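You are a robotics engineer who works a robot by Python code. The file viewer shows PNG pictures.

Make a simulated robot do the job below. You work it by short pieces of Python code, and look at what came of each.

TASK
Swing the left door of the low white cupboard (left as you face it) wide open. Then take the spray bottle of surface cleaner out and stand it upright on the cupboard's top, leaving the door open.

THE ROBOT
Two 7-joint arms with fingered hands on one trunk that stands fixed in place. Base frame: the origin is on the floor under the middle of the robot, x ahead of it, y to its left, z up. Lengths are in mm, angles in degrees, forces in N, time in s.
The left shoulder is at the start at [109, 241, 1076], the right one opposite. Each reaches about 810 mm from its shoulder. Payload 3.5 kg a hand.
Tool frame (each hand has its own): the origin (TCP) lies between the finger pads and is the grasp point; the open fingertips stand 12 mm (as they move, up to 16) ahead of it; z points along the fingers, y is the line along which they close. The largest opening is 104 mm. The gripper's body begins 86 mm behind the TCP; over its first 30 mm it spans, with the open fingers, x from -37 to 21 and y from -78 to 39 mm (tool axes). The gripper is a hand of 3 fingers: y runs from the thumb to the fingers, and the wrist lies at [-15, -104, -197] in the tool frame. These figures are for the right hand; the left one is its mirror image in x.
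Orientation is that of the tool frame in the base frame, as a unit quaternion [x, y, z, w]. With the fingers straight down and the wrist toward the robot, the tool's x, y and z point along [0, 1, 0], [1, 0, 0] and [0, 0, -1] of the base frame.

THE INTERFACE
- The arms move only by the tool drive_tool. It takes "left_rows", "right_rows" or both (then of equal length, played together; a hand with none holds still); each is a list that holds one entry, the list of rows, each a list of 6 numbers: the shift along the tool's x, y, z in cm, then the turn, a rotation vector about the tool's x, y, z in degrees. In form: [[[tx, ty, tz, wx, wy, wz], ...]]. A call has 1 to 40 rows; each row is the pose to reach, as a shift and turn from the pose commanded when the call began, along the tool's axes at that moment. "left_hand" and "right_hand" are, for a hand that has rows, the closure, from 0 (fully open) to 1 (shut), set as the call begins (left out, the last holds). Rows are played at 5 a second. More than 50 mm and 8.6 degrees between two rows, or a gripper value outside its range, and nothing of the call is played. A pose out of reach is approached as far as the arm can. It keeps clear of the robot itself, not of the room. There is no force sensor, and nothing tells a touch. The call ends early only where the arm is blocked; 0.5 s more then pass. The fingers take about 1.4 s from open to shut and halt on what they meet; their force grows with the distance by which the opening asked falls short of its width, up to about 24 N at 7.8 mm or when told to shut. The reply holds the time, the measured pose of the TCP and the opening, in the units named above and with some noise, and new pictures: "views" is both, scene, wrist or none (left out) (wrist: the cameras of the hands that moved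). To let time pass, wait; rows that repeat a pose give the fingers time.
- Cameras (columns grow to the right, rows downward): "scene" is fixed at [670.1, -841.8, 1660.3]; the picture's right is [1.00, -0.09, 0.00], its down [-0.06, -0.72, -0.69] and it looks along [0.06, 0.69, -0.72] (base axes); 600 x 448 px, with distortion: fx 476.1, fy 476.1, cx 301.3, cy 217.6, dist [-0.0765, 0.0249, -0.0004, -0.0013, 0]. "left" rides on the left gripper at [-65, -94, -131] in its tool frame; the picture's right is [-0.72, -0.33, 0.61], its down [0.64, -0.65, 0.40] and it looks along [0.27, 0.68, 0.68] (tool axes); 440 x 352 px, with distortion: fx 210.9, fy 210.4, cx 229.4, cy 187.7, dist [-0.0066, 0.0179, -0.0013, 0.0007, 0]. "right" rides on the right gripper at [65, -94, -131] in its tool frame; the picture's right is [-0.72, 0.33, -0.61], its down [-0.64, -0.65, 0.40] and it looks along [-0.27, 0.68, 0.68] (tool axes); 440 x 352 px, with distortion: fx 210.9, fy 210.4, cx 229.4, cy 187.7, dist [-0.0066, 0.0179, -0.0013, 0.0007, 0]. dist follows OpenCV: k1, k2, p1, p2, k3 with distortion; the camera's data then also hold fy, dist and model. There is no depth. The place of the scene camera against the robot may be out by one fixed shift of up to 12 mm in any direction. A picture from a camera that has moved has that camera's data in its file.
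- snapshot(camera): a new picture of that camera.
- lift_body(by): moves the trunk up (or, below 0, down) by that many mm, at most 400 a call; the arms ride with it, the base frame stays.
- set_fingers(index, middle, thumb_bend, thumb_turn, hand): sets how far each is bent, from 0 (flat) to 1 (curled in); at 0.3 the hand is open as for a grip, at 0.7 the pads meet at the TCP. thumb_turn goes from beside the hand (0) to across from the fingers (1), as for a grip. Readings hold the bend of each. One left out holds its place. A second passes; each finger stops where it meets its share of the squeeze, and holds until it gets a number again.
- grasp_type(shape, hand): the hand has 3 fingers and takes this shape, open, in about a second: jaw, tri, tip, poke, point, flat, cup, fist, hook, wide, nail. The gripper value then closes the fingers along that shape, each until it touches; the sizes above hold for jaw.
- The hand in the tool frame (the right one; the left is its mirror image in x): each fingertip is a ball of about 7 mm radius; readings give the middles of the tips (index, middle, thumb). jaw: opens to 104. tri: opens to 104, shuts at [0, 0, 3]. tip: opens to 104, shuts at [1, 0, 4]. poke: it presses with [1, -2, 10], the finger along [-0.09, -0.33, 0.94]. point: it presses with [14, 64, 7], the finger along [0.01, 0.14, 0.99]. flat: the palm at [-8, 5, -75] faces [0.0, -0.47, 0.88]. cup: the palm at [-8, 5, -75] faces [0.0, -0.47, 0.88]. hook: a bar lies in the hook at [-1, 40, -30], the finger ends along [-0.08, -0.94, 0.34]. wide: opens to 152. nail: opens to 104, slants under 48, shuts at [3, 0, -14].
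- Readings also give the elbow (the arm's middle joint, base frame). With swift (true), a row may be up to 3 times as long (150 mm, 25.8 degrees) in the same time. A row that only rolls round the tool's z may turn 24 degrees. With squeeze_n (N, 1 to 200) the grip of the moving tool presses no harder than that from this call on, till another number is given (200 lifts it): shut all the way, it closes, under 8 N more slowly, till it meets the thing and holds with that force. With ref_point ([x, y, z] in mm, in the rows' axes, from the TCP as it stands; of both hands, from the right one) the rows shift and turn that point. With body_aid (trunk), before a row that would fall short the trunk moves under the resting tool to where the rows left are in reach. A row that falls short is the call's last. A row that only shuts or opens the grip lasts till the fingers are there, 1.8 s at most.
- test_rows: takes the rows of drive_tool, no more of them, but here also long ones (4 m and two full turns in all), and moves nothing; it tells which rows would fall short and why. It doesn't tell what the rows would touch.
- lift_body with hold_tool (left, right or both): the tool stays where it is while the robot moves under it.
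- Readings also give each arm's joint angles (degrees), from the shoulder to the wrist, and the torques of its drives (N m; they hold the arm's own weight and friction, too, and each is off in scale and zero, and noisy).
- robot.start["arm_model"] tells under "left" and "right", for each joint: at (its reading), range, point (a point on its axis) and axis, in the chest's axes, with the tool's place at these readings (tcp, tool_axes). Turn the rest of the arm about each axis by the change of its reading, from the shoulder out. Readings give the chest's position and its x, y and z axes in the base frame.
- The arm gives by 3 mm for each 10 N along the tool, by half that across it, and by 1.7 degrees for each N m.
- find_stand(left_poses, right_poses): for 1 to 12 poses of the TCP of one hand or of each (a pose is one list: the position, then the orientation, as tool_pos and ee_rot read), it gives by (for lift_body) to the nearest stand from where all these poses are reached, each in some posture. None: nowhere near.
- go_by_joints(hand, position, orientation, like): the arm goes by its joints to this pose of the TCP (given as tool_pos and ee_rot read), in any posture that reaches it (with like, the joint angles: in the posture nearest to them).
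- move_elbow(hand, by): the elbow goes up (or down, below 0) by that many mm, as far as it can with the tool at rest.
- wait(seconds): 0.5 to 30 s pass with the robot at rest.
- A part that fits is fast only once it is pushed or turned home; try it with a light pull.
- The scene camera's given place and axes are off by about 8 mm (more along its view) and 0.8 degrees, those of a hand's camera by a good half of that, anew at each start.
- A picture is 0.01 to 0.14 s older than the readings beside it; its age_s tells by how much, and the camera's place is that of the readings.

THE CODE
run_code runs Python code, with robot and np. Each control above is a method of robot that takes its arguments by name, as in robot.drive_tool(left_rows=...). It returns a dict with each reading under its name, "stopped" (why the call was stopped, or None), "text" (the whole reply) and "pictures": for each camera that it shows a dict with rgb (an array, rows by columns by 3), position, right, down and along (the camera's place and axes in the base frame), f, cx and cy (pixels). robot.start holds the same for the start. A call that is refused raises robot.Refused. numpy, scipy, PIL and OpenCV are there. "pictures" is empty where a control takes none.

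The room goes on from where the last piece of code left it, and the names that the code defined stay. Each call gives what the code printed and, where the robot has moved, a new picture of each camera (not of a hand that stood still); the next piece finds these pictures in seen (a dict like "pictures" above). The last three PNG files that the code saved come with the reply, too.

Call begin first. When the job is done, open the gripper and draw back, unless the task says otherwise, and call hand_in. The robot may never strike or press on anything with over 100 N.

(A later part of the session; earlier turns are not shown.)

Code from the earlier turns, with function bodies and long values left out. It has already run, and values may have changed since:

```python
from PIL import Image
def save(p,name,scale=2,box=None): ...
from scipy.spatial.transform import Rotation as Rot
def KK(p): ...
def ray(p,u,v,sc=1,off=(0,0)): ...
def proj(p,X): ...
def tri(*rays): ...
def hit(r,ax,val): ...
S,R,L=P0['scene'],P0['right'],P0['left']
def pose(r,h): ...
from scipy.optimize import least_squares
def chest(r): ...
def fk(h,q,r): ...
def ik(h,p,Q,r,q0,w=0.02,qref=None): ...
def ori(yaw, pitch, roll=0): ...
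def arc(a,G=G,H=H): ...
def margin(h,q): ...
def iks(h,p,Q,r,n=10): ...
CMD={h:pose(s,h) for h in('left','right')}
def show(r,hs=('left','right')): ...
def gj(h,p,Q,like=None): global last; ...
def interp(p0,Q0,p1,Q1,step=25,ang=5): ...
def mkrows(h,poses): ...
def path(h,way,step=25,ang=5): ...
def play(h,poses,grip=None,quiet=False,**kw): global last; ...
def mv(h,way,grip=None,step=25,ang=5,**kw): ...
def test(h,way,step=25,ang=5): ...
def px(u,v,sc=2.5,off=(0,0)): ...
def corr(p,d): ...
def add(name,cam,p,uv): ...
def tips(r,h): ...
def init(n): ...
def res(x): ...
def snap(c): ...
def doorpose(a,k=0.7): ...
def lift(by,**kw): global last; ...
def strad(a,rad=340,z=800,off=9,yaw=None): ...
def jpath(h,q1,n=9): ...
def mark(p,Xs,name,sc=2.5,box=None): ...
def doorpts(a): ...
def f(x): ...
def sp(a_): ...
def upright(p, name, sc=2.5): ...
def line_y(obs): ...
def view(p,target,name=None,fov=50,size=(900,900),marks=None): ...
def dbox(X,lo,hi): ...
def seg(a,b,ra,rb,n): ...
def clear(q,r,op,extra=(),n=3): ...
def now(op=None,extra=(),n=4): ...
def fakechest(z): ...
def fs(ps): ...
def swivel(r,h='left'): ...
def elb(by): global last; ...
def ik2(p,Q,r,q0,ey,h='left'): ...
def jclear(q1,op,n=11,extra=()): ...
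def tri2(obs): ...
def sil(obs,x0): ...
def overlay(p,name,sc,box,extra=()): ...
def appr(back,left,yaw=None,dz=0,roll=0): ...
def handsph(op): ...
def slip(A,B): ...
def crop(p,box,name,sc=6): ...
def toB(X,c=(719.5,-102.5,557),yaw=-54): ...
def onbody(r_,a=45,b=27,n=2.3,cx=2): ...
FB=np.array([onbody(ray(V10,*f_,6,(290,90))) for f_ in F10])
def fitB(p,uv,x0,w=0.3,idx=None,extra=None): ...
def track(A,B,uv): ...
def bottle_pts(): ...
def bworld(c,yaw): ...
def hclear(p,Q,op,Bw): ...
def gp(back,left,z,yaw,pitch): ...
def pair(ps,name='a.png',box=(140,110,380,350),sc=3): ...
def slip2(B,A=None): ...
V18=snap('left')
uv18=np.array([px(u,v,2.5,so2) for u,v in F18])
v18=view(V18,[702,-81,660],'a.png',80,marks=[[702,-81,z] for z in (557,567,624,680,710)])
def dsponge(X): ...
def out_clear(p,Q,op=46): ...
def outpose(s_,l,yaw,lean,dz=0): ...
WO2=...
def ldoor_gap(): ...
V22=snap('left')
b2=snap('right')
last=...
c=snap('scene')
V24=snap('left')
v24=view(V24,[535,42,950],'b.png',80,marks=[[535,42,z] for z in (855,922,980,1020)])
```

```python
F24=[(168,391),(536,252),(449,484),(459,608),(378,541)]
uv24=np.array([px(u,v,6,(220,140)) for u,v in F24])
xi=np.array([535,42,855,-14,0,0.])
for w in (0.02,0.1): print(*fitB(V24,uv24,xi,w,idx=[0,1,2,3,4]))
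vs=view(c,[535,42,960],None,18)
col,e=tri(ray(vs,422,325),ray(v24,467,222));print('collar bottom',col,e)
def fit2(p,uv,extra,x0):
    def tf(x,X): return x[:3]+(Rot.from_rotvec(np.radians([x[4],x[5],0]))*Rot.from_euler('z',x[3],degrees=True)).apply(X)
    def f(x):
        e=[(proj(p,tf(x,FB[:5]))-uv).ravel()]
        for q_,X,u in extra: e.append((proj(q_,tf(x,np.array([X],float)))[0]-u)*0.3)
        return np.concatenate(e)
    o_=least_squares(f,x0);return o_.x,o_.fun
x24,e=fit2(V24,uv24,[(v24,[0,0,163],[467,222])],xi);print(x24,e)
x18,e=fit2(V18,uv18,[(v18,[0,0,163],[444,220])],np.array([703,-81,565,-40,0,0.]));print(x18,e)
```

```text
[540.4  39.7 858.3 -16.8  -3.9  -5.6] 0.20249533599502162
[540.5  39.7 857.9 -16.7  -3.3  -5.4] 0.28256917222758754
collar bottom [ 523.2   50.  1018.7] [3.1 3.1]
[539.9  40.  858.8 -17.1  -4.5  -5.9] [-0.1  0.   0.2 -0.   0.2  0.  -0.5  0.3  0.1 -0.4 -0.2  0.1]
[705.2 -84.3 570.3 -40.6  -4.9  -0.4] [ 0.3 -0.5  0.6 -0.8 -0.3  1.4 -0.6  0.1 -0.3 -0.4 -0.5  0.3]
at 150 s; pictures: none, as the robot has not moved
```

```python
p,Q=CMD['left'];QP=Rot.from_rotvec(np.radians([2.3,5.2,0]))*Q
r=mv('left',[(p+[15,-10,0],QP)],step=6,ang=1.5,quiet=True)
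pk=CMD['left']
r=lift(-70,hold_tool='left');now()
PL=np.array([712,-15,912.])
way=[(np.array([712,-15,922.]),QP),(PL,QP)]
test('left',way,step=12)
r=mv('left',[(CMD['left'][0]+[5,-1,0],QP)]+way,step=11,ang=2);now()
V25=snap('left');slip2(V25,V18);c=snap('scene');b=snap('right')
vs=view(c,[712,-15,930],'a.png',22);v25=view(V25,[712,-15,920],'b.png',80,marks=[[712,-15,z] for z in (818,845,912,980,1010)]);vr=view(b,[712,-15,930],'c.png',45)
```

```text
err [-1.2 -0.9 -0.3] ang [-0.2 -0.2  0. ]
t 153.4 stopped None
left pos [547.9, 30.9, 922.4] rot [0.842, -0.214, 0.477, 0.129] open 39.8 elb [266.3, 363.3, 917.4] 
   q [45.4, 27.3, -32.8, 109.7, -106.2, 59.0, 84.1] tq [7.98, -1.59, 6.07, 5.2, 0.66, -2.11, -0.25]
right pos [537.7, -182.8, 1192.8] rot [0.707, 0.707, -0.002, -0.001] open 103.7 elb [352.9, -376.5, 1192.5] 
   q [111.1, 31.3, -49.9, 95.2, 67.3, -115.4, 50.5] tq [12.43, -1.6, 4.53, -0.31, -0.24, 0.32, 0.07]
[70.3, -0.4, 1131.5] [[0.9808, 0.0, -0.1951], [0.0, 1.0, 0.0], [0.1951, 0.0, 0.9808]] [-225.0, 529.0]
clear [(66, 'ldoor', 'elbow'), (107, 'top', 'thumb'), (122, 'rdoor', 'fing'), (163, 'rhandle', 'fing')]
every row is in reach
left fingertips at the last pose, as now bent (base frame): [[699.0, -40.0, 905.0], [708.0, -43.0, 920.0], [730.0, 12.0, 910.0]]
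t 157.4 stopped None
left pos [712.7, -13.6, 911.5] rot [0.845, -0.215, 0.473, 0.126] open 40.7 elb [363.5, 250.9, 993.3] 
   q [70.6, 4.9, -34.4, 50.3, -95.6, 58.9, 52.7] tq [12.21, -2.6, 4.43, 7.21, 1.18, -1.33, -0.18]
   err [ 0.7  1.4 -0.5] ang [0.3 0.1 0.2]
clear [(79, 'top', 'fing'), (109, 'rdoor', 'fing'), (161, 'rhandle', 'fing'), (186, 'ldoor', 'elbow')]
slip [(1, 4, 0.88), (5, 2, 0.94), (3, 2, 0.75)]
at 157 s; pictures: scene, right, left, a.png, b.png, c.png
```

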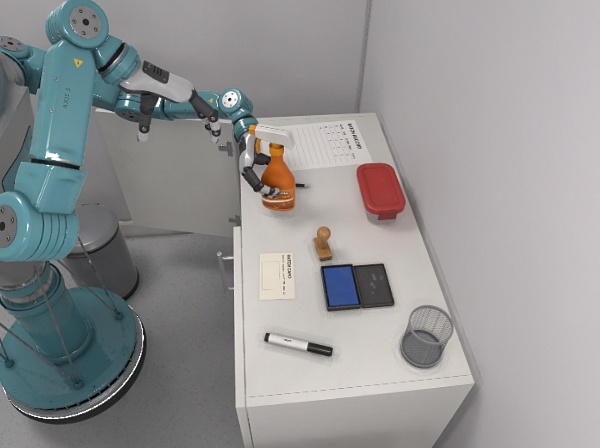

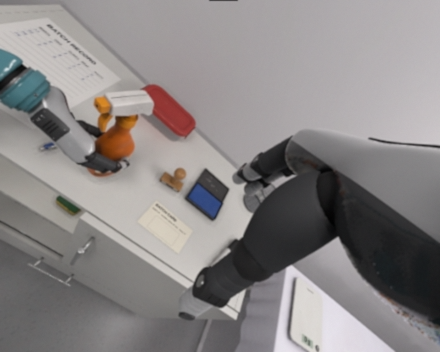

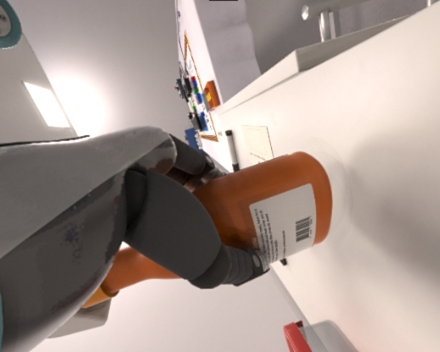

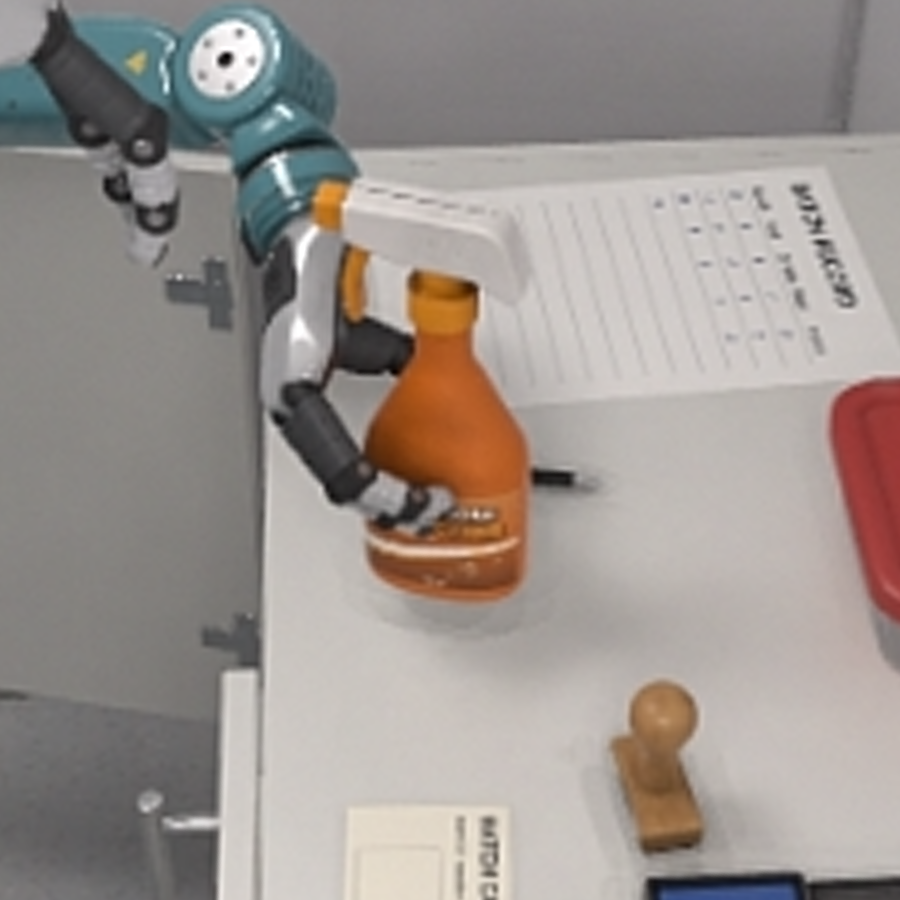

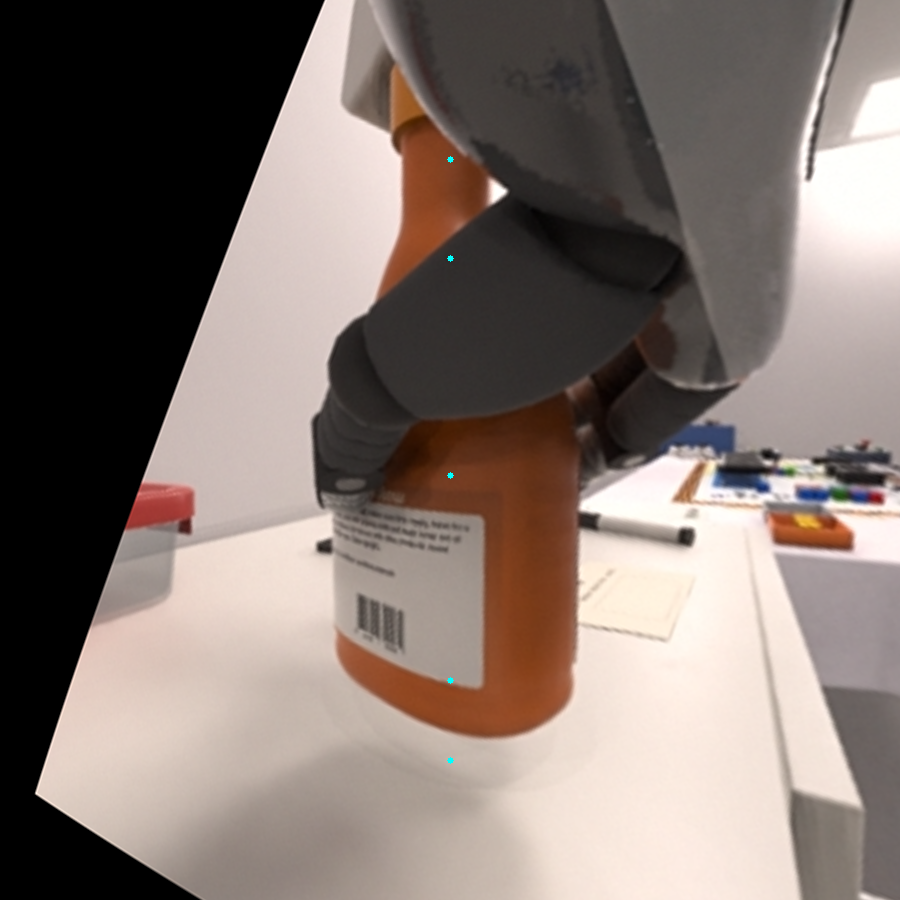

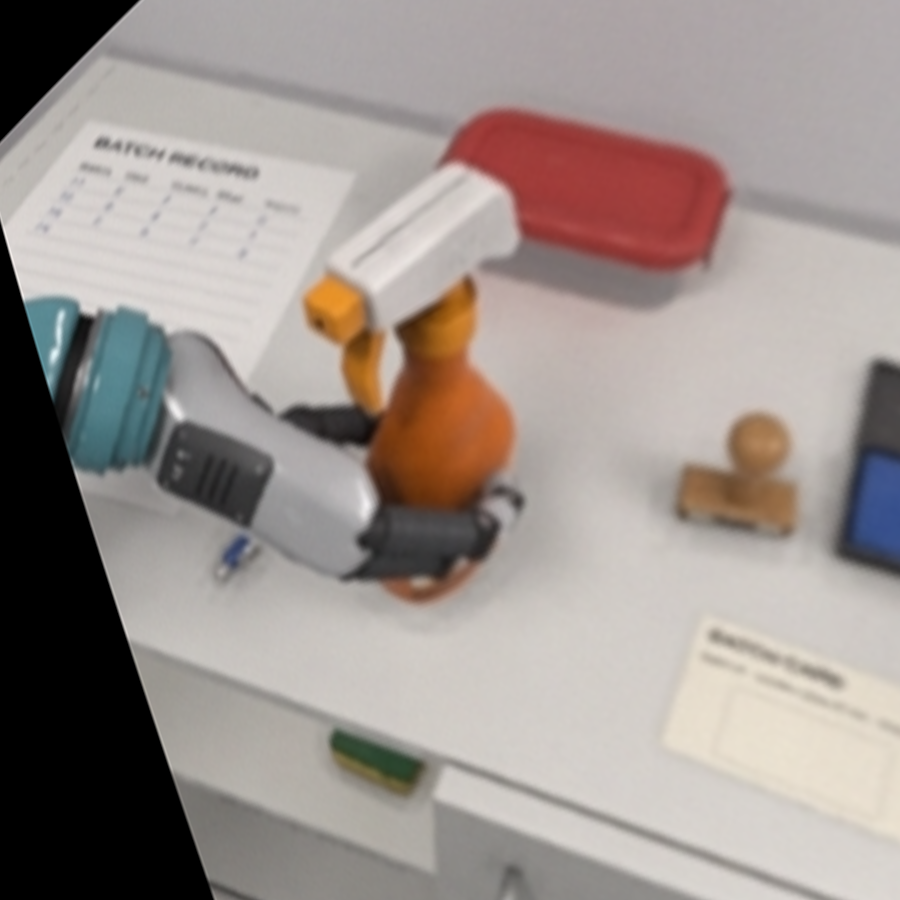

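```python
r=mv('left',[(np.array([712,-15,894.]),QP)],step=6,quiet=True)
Vr=snap('left');print(r['left_joint torques'],r['left_fingertips'])
for z in (891.5,889,886.5,884.5,882.5,880.5):
    r=play('left',[(np.array([712,-15,z]),QP)],quiet=True)
    Vn=snap('left');print(z,r['left_tool_pos'],r['left_joint torques'],r['left_fingertips']);slip2(Vn,Vr)
    tq=r['left_joint torques']
    if tq[3]<4.2 and tq[5]>-0.7: print('unloaded');break
v26=view(Vn,[712,-15,880],'b.png',80,marks=[[712,-15,z] for z in (818,845,912,980)])
```

```text
err [ 0.3  2.1 -0.6] ang [0.3 0.1 0.2]
[12.69, -3.03, 4.46, 7.22, 1.27, -1.07, -0.17] [[-6.8, 30.2, 4.4], [11.8, 28.3, 4.6], [-1.4, -30.2, 2.8]]
   err [ 0.5  1.2 -1.3] ang [0.3 0.1 0.2]
891.5 [712.5, -13.8, 890.2] [12.19, -2.4, 4.25, 7.17, 1.2, -1.2, -0.18] [[-6.8, 30.2, 4.4], [11.8, 28.3, 4.6], [-1.4, -30.2, 2.8]]
slip [(0, 0, 1.0), (0, 0, 1.0), (0, 0, 1.0)]
   err [ 2.1  2.  -0.2] ang [0.3 0.1 0.2]
889 [714.1, -13.0, 888.8] [12.31, -3.28, 4.55, 7.05, 1.35, -1.15, -0.24] [[-6.8, 30.2, 4.4], [11.8, 28.3, 4.6], [-1.4, -30.2, 2.8]]
slip [(0, 0, 1.0), (0, 0, 1.0), (0, 0, 0.99)]
   err [1.3 1.2 0. ] ang [0.3 0.1 0.2]
886.5 [713.3, -13.8, 886.5] [12.27, -3.32, 4.51, 6.93, 1.37, -1.13, -0.25] [[-6.8, 30.2, 4.4], [11.8, 28.3, 4.6], [-1.4, -30.2, 2.8]]
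slip [(0, 0, 0.99), (0, 0, 1.0), (0, 0, 0.99)]
   err [1.8 0.8 1.5] ang [0.3 0.1 0.2]
884.5 [713.8, -14.2, 886.0] [11.99, -3.12, 4.29, 6.63, 1.29, -1.05, -0.25] [[-6.8, 30.2, 4.4], [11.8, 28.3, 4.6], [-1.4, -30.2, 2.8]]
slip [(0, 0, 0.97), (-1, 0, 0.99), (0, 1, 0.92)]
   err [2.  0.7 3.2] ang [0.2 0.1 0.1]
882.5 [714.0, -14.3, 885.7] [10.73, -3.02, 3.74, 5.42, 0.98, -0.91, -0.2] [[-6.8, 30.2, 4.4], [11.8, 28.3, 4.6], [0.2, -30.3, 2.9]]
slip [(-1, 0, 0.97), (-1, 0, 0.98), (-1, 0, 0.96)]
   err [1.6 1.7 4.4] ang [0.2 0.  0.2]
880.5 [713.6, -13.3, 884.9] [8.84, -2.77, 2.29, 3.69, 0.39, -0.31, -0.14] [[-6.1, 29.6, 4.4], [11.8, 28.3, 4.6], [0.2, -30.3, 2.9]]
slip [(-1, 0, 0.98), (-2, 1, 0.99), (-2, 1, 0.94)]
unloaded
at 161 s; pictures: scene, left, b.png
```

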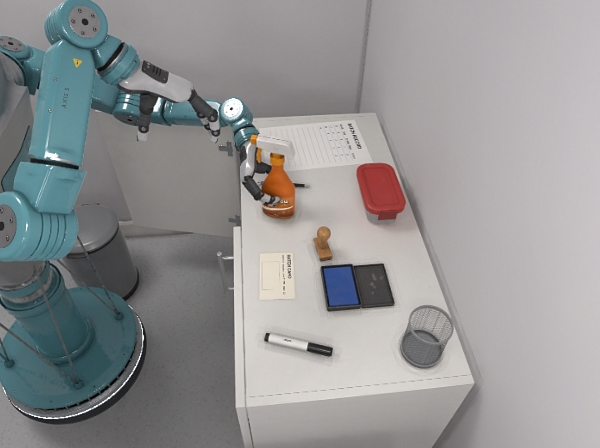

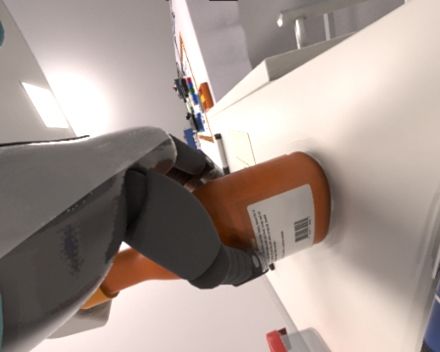

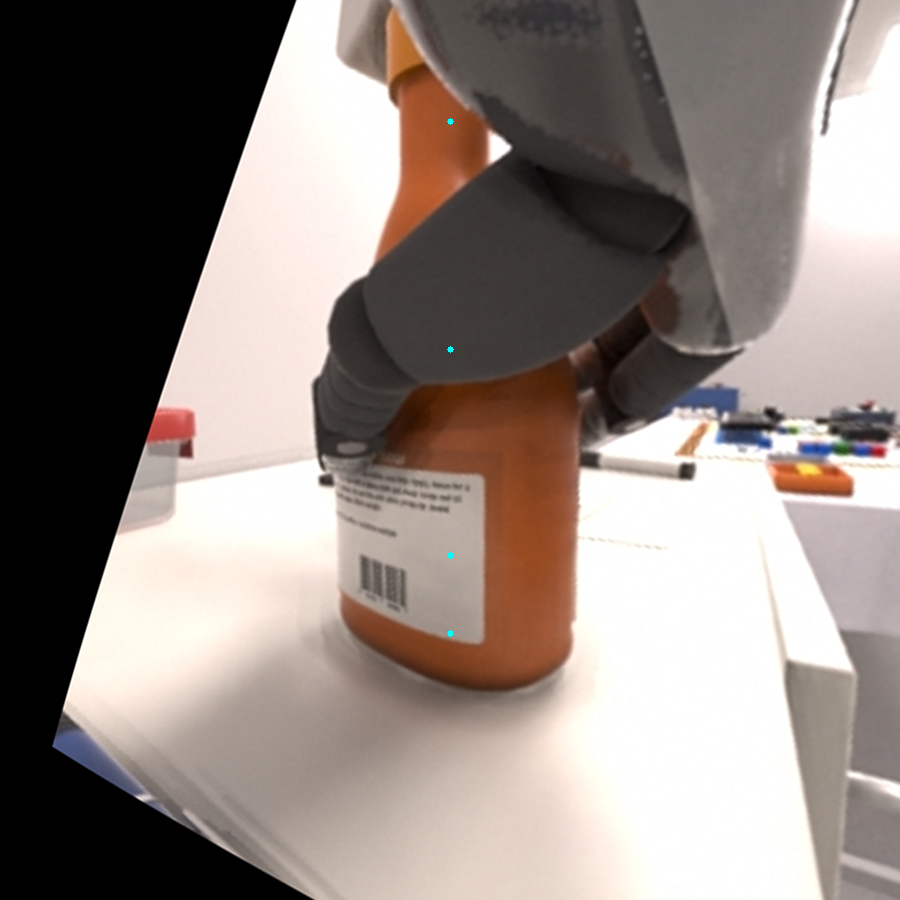

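```python
r=play('left',[(np.array([712.5,-14.5,882.5]),QP)],quiet=True)
for g in (0.56,0.48,0.36,0.1):
    r=play('left',[CMD['left']],grip=g,quiet=True);print(r['left_opening'],r['left_fingertips'])
r=robot.wait(seconds=0.8);last=r
Vn=snap('left');slip2(Vn,Vr);v26=view(Vn,[712,-15,900],'b.png',80,marks=[[712,-15,z] for z in (818,845,912,980)])
```

```text
err [-0.2  1.   1.2] ang [-0.1  0.1  0.2]
   err [1.1 2.7 1.2] ang [ 0.  -0.   0.1]
48.1 [[-6.0, 32.3, 3.6], [10.7, 30.7, 4.2], [-0.3, -32.5, 3.3]]
   err [1.  2.4 1.2] ang [-0.   0.2  0.1]
53.8 [[-5.9, 34.2, 3.4], [11.1, 33.1, 4.1], [-1.0, -35.2, 3.0]]
   err [1.  2.4 1.4] ang [-0.   0.2  0.1]
65.8 [[-6.4, 39.8, 4.5], [11.7, 40.0, 4.0], [1.2, -41.2, 2.4]]
   err [1.  2.4 1.3] ang [-0.   0.2  0.1]
93.7 [[-5.8, 54.3, 4.3], [11.0, 54.2, 3.3], [0.0, -54.5, 2.6]]
slip [(-3, 2, 0.97), (-4, 2, 0.99), (-2, 10, 0.88)]
at 166 s; pictures: scene, left, b.png
```

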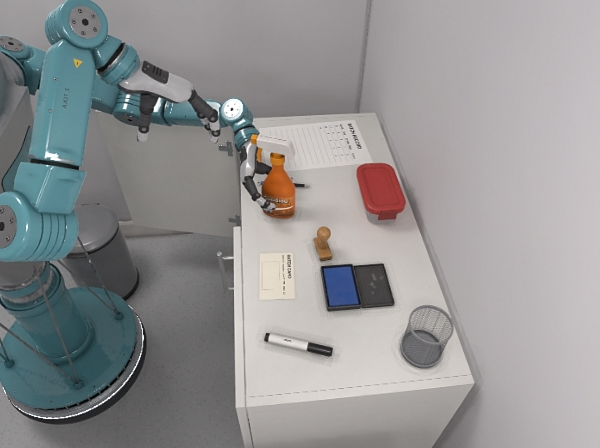

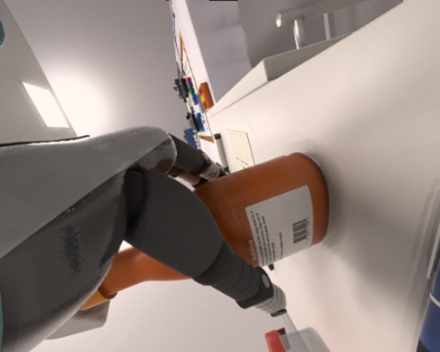

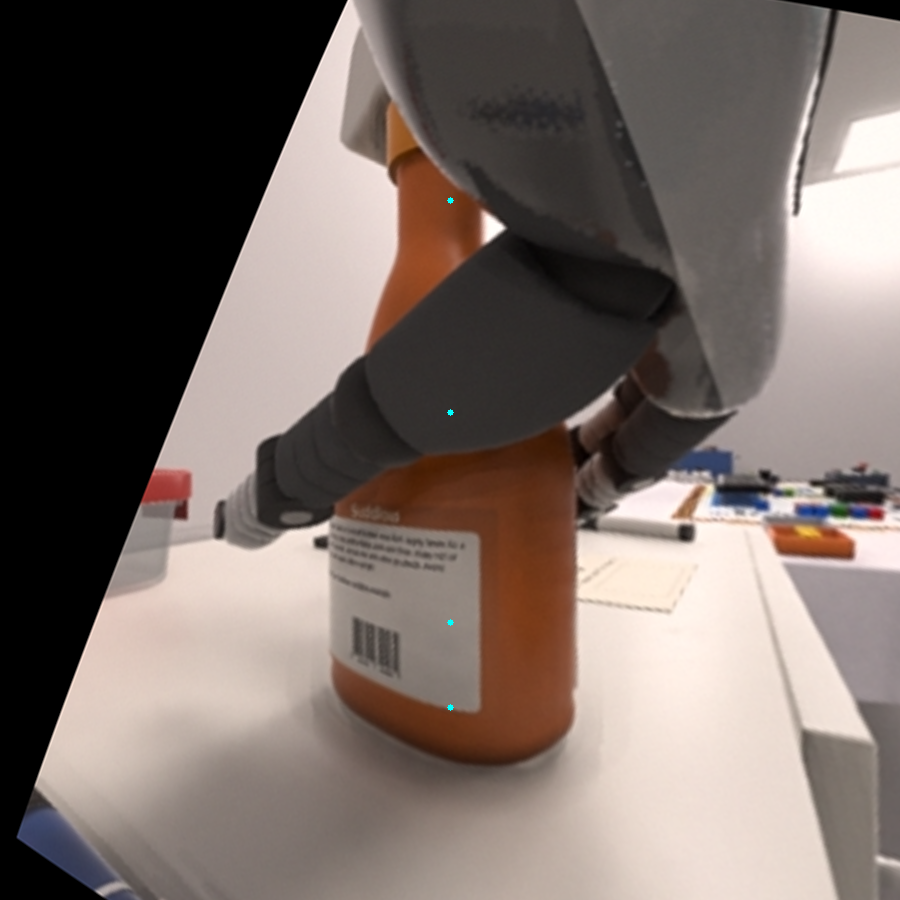

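```python
p,Q=CMD['left'];bk=np.array([-np.cos(np.radians(25)),np.sin(np.radians(25)),0])
way=[(p+bk*70+[0,0,5],Q),(p+bk*190+[0,0,40],Q)]
test('left',way,step=15)
r=mv('left',way,step=15);now()
r=robot.wait(seconds=2);last=r
c=snap('scene');Vf=snap('left');b=snap('right')
view(c,[712,-15,930],'a.png',22);view(Vf,[712,-15,800],'b.png',100);mark(c,doorpts(104),'c.png',2.5)
```

```text
every row is in reach
left fingertips at the last pose, as now bent (base frame): [[515.0, 20.0, 917.0], [523.0, 16.0, 931.0], [570.0, 114.0, 921.0]]
t 169.5 stopped None
left pos [541.2, 68.1, 922.6] rot [0.845, -0.214, 0.474, 0.128] open 94.4 elb [246.9, 390.7, 917.5] 
   q [43.1, 32.7, -29.5, 112.0, -100.9, 59.5, 81.9] tq [6.57, 0.1, 4.53, 3.23, 0.48, -0.81, -0.15]
   err [0.9 2.3 0.1] ang [0.1 0.  0.2]
clear [(55, 'ldoor', 'elbow'), (103, 'top', 'thumb'), (137, 'rdoor', 'fing'), (172, 'rhandle', 'fing')]
at 172 s; pictures: scene, left, a.png, b.png, c.png
```

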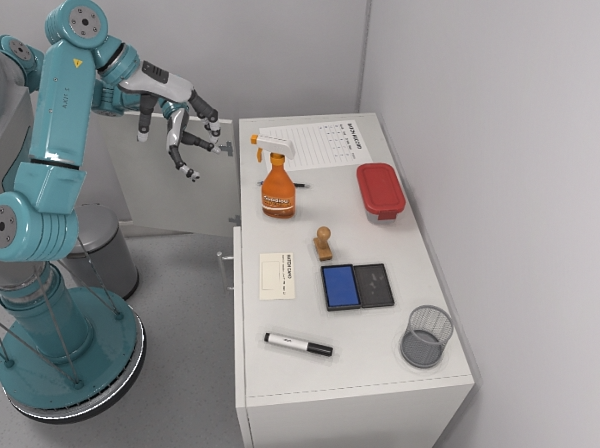

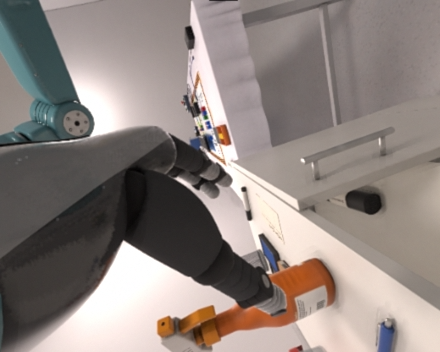

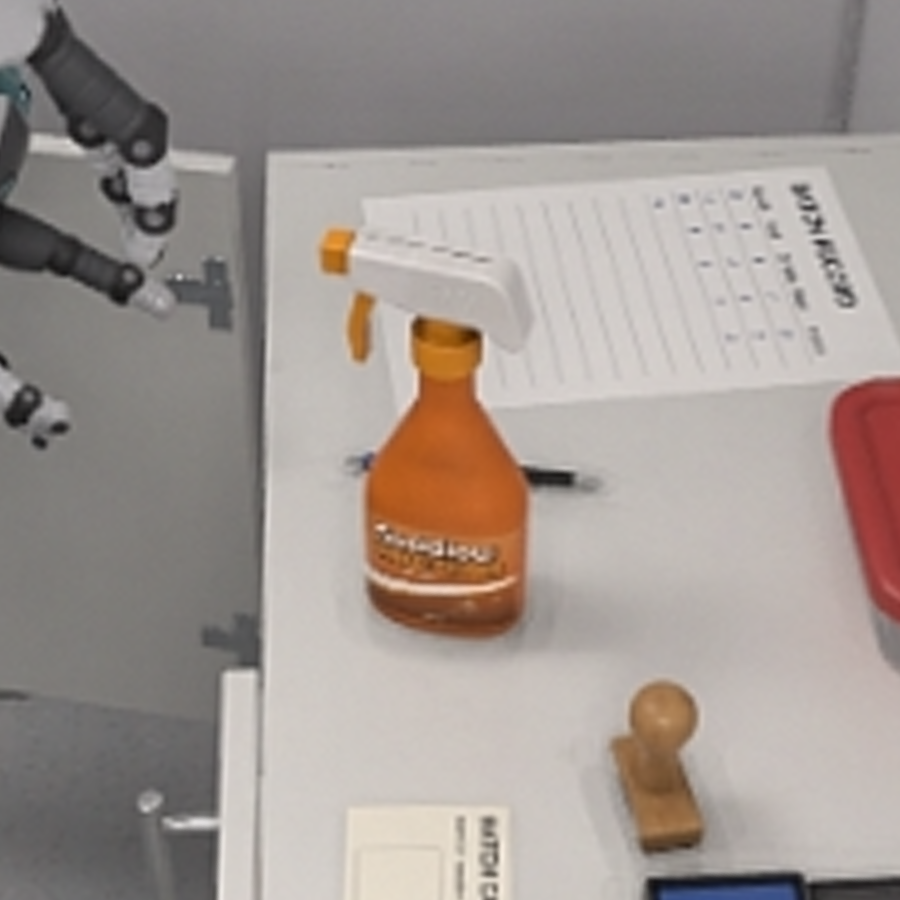

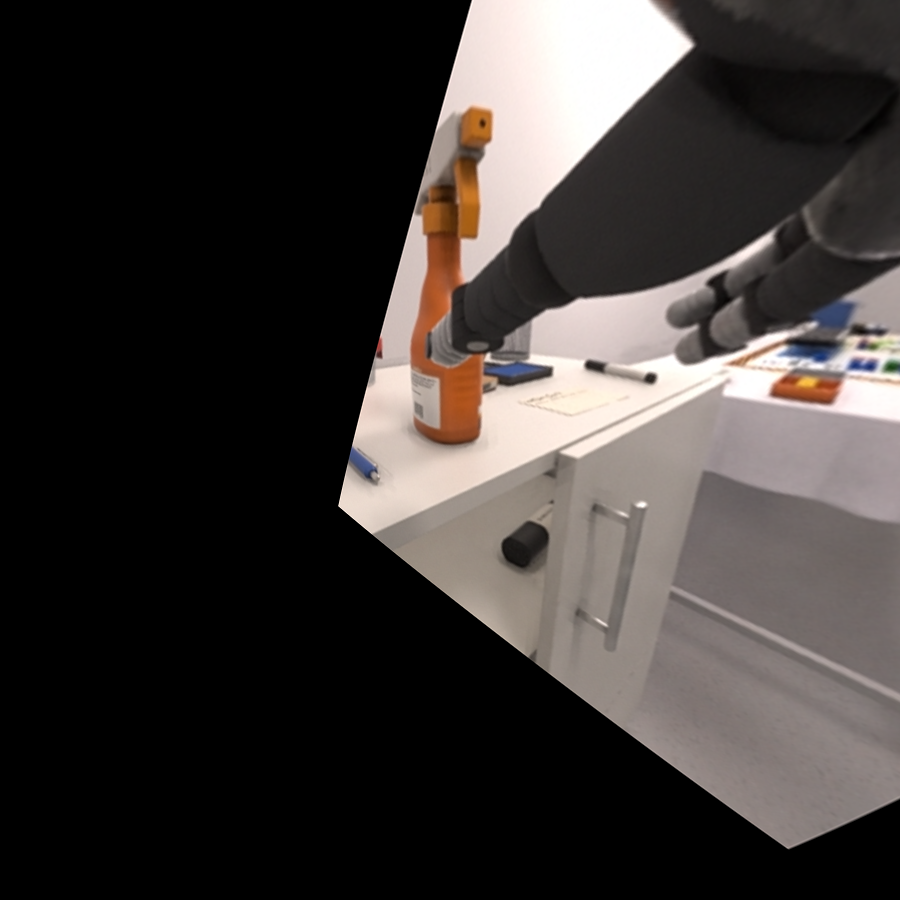

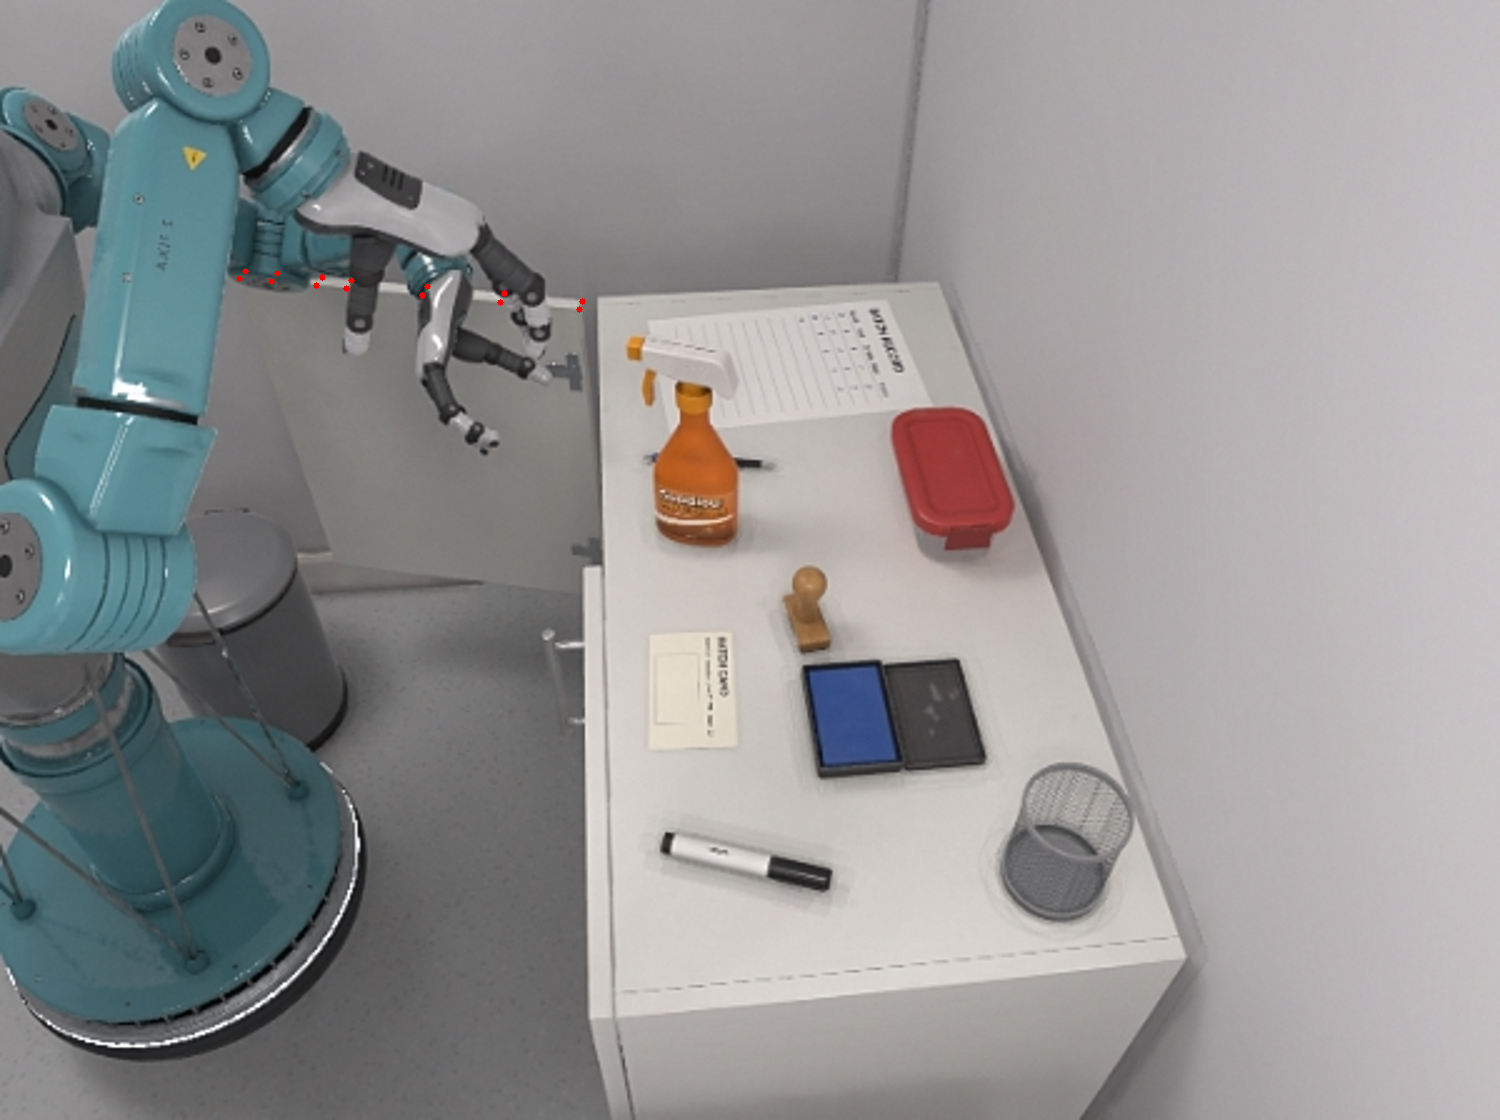

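```python
r=lift(80);now()
r=robot.wait(seconds=1.5);last=r
c=snap('scene');b=snap('right')
mark(c,doorpts(104),'c.png',2)
d=np.abs(c['rgb'].astype(int)-S['rgb']).max(2);Image.fromarray(np.clip(d*4,0,255).astype(np.uint8)).resize((1200,896)).save('a.png')
view(b,[700,0,700],'b.png',60,marks=[[673,-3,587],[675,64,587],[760,-9,587]])
```

```text
t 173.1 stopped None
left pos [541.9, 65.4, 1001.8] rot [0.845, -0.214, 0.474, 0.128] open 94.4 elb [240.7, 390.8, 1014.4] 
   q [44.7, 33.4, -34.5, 105.4, -96.8, 56.5, 78.8] tq [7.22, 0.81, 5.2, 3.77, 0.41, -0.74, -0.07]
right pos [538.3, -182.8, 1269.5] rot [0.707, 0.707, 0.0, 0.002] open 103.7 elb [336.9, -361.1, 1263.8] 
   q [104.6, 27.9, -46.9, 89.7, 60.9, -115.0, 45.1] tq [14.18, -2.03, 4.71, 0.01, -0.1, 0.2, 0.05]
[45.2, 0.9, 1210.8] [[0.9922, 0.0, -0.1245], [0.0, 1.0, -0.0001], [0.1245, 0.0001, 0.9922]] [-305.0, 449.0]
clear [(143, 'ldoor', 'elbow'), (180, 'top', 'thumb'), (201, 'rdoor', 'fing'), (228, 'wall', 'elbow')]
at 175 s; pictures: scene, right, left, c.png, a.png, b.png
```

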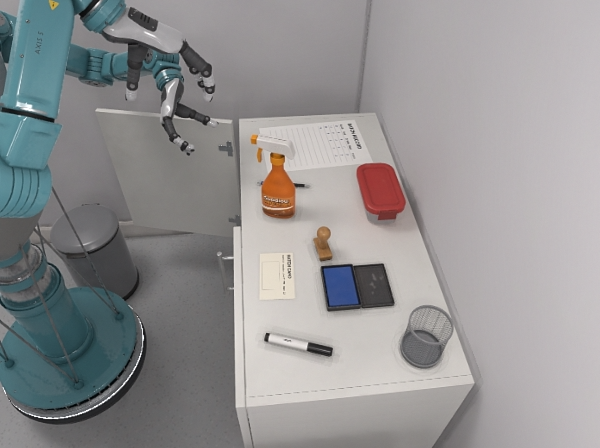

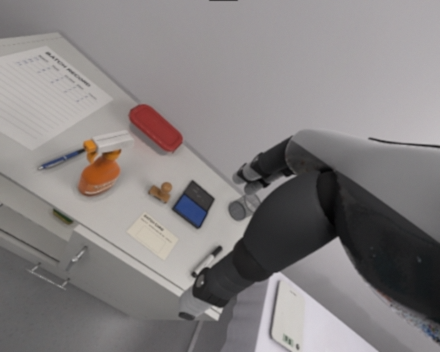

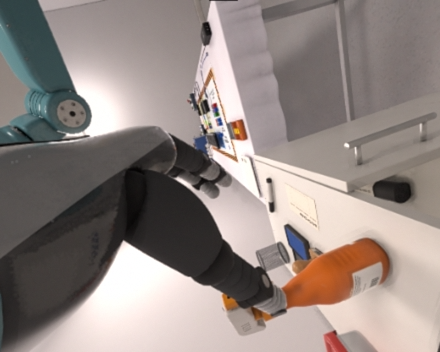

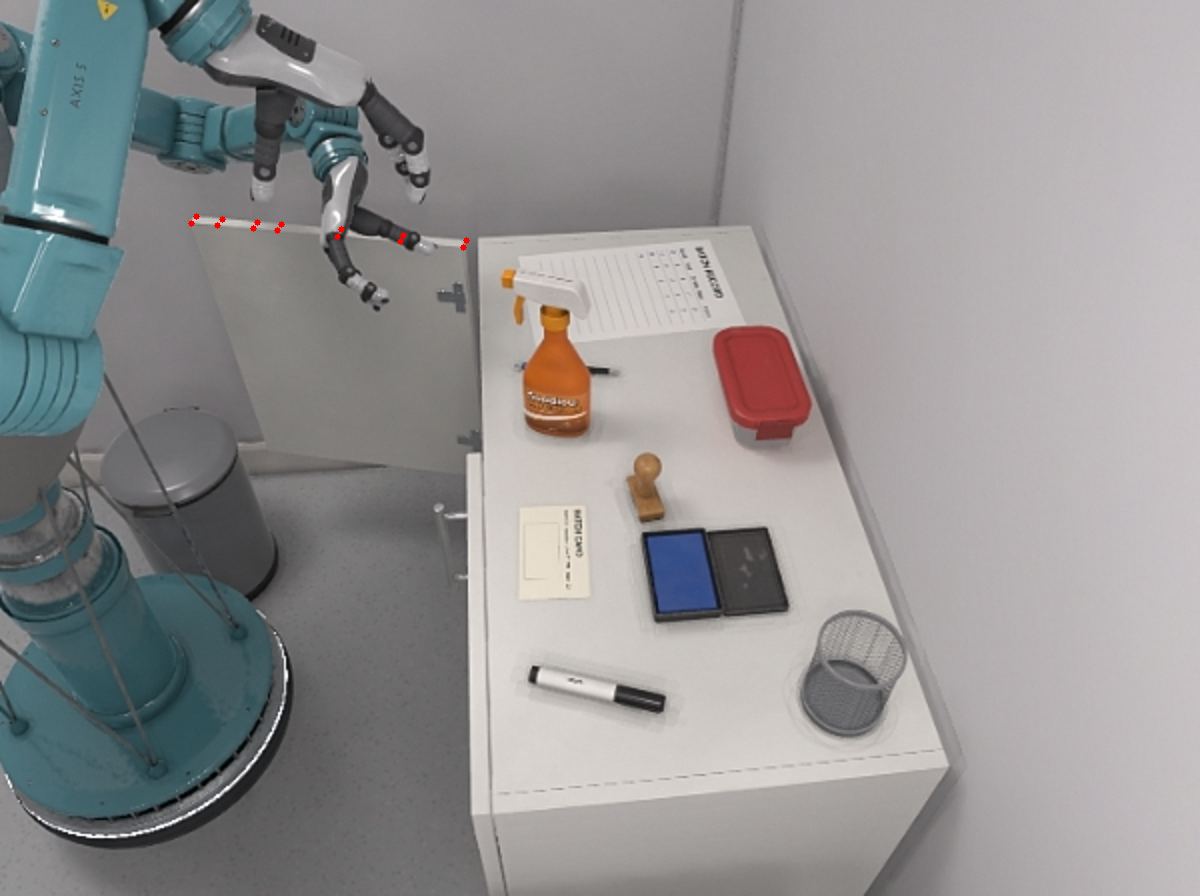

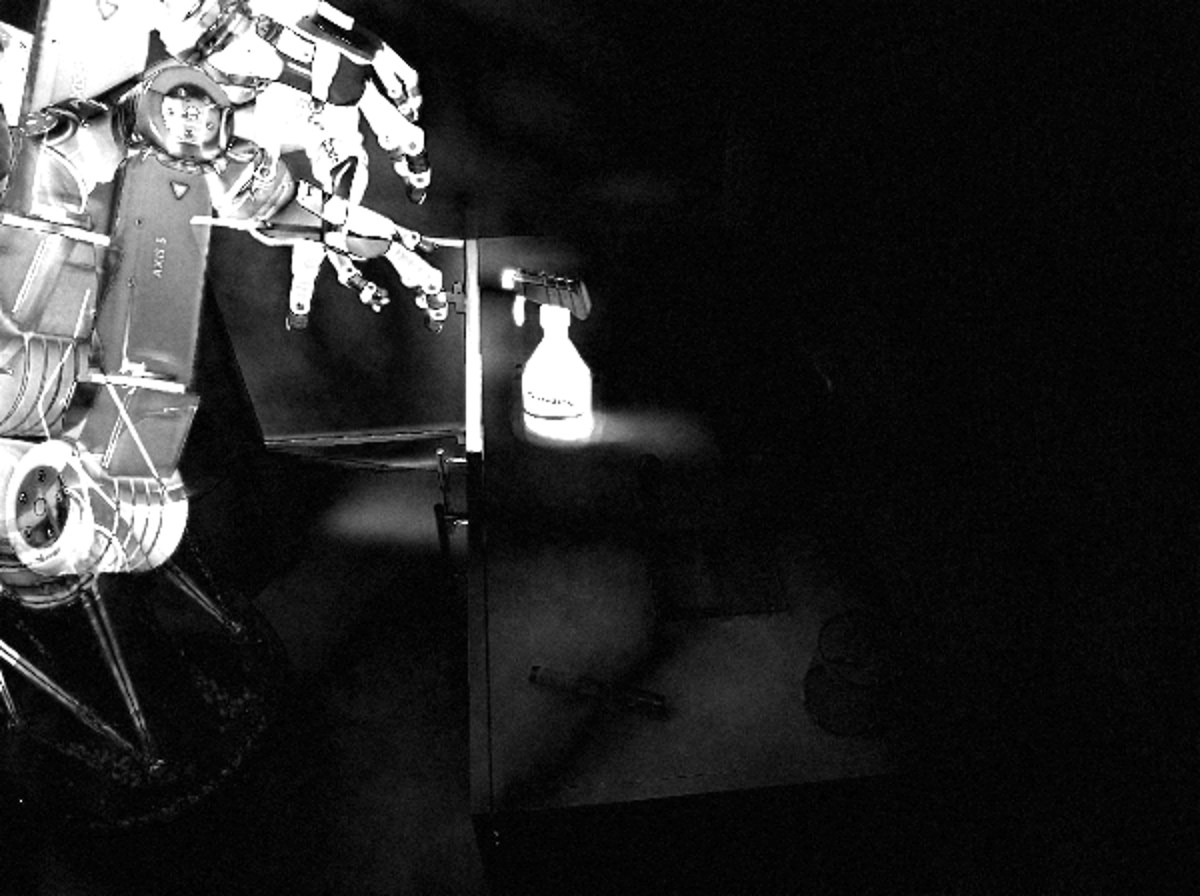

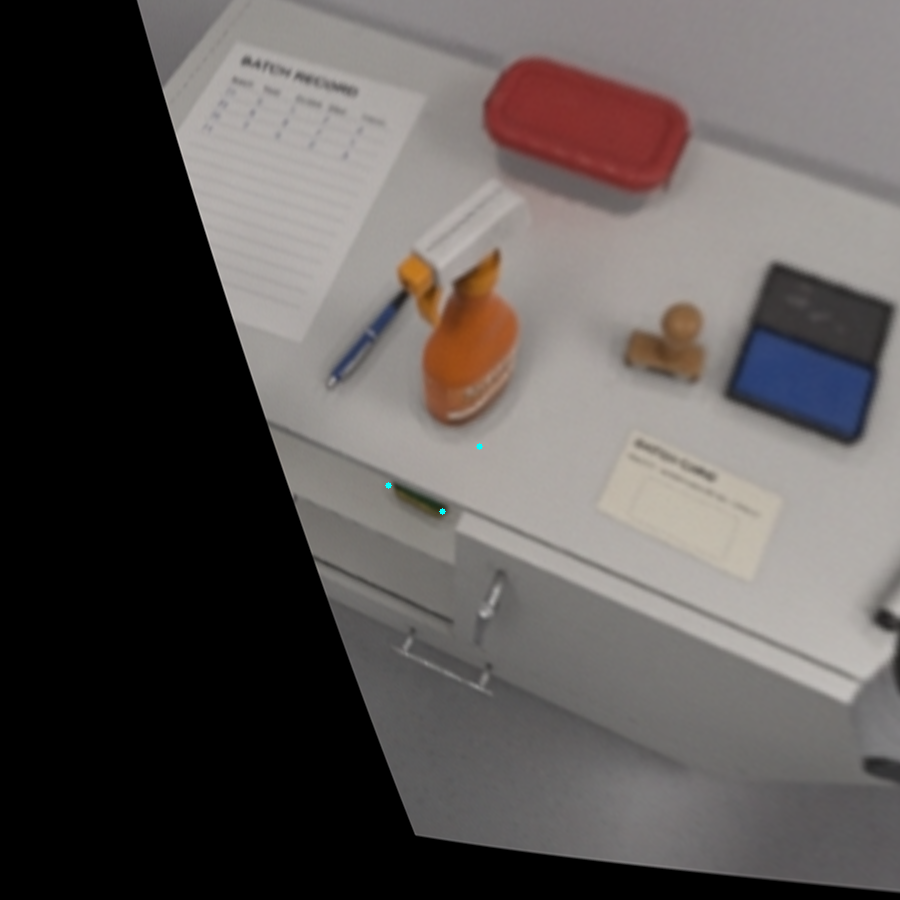

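Request:
hand_in()

```text
Handed in.
```

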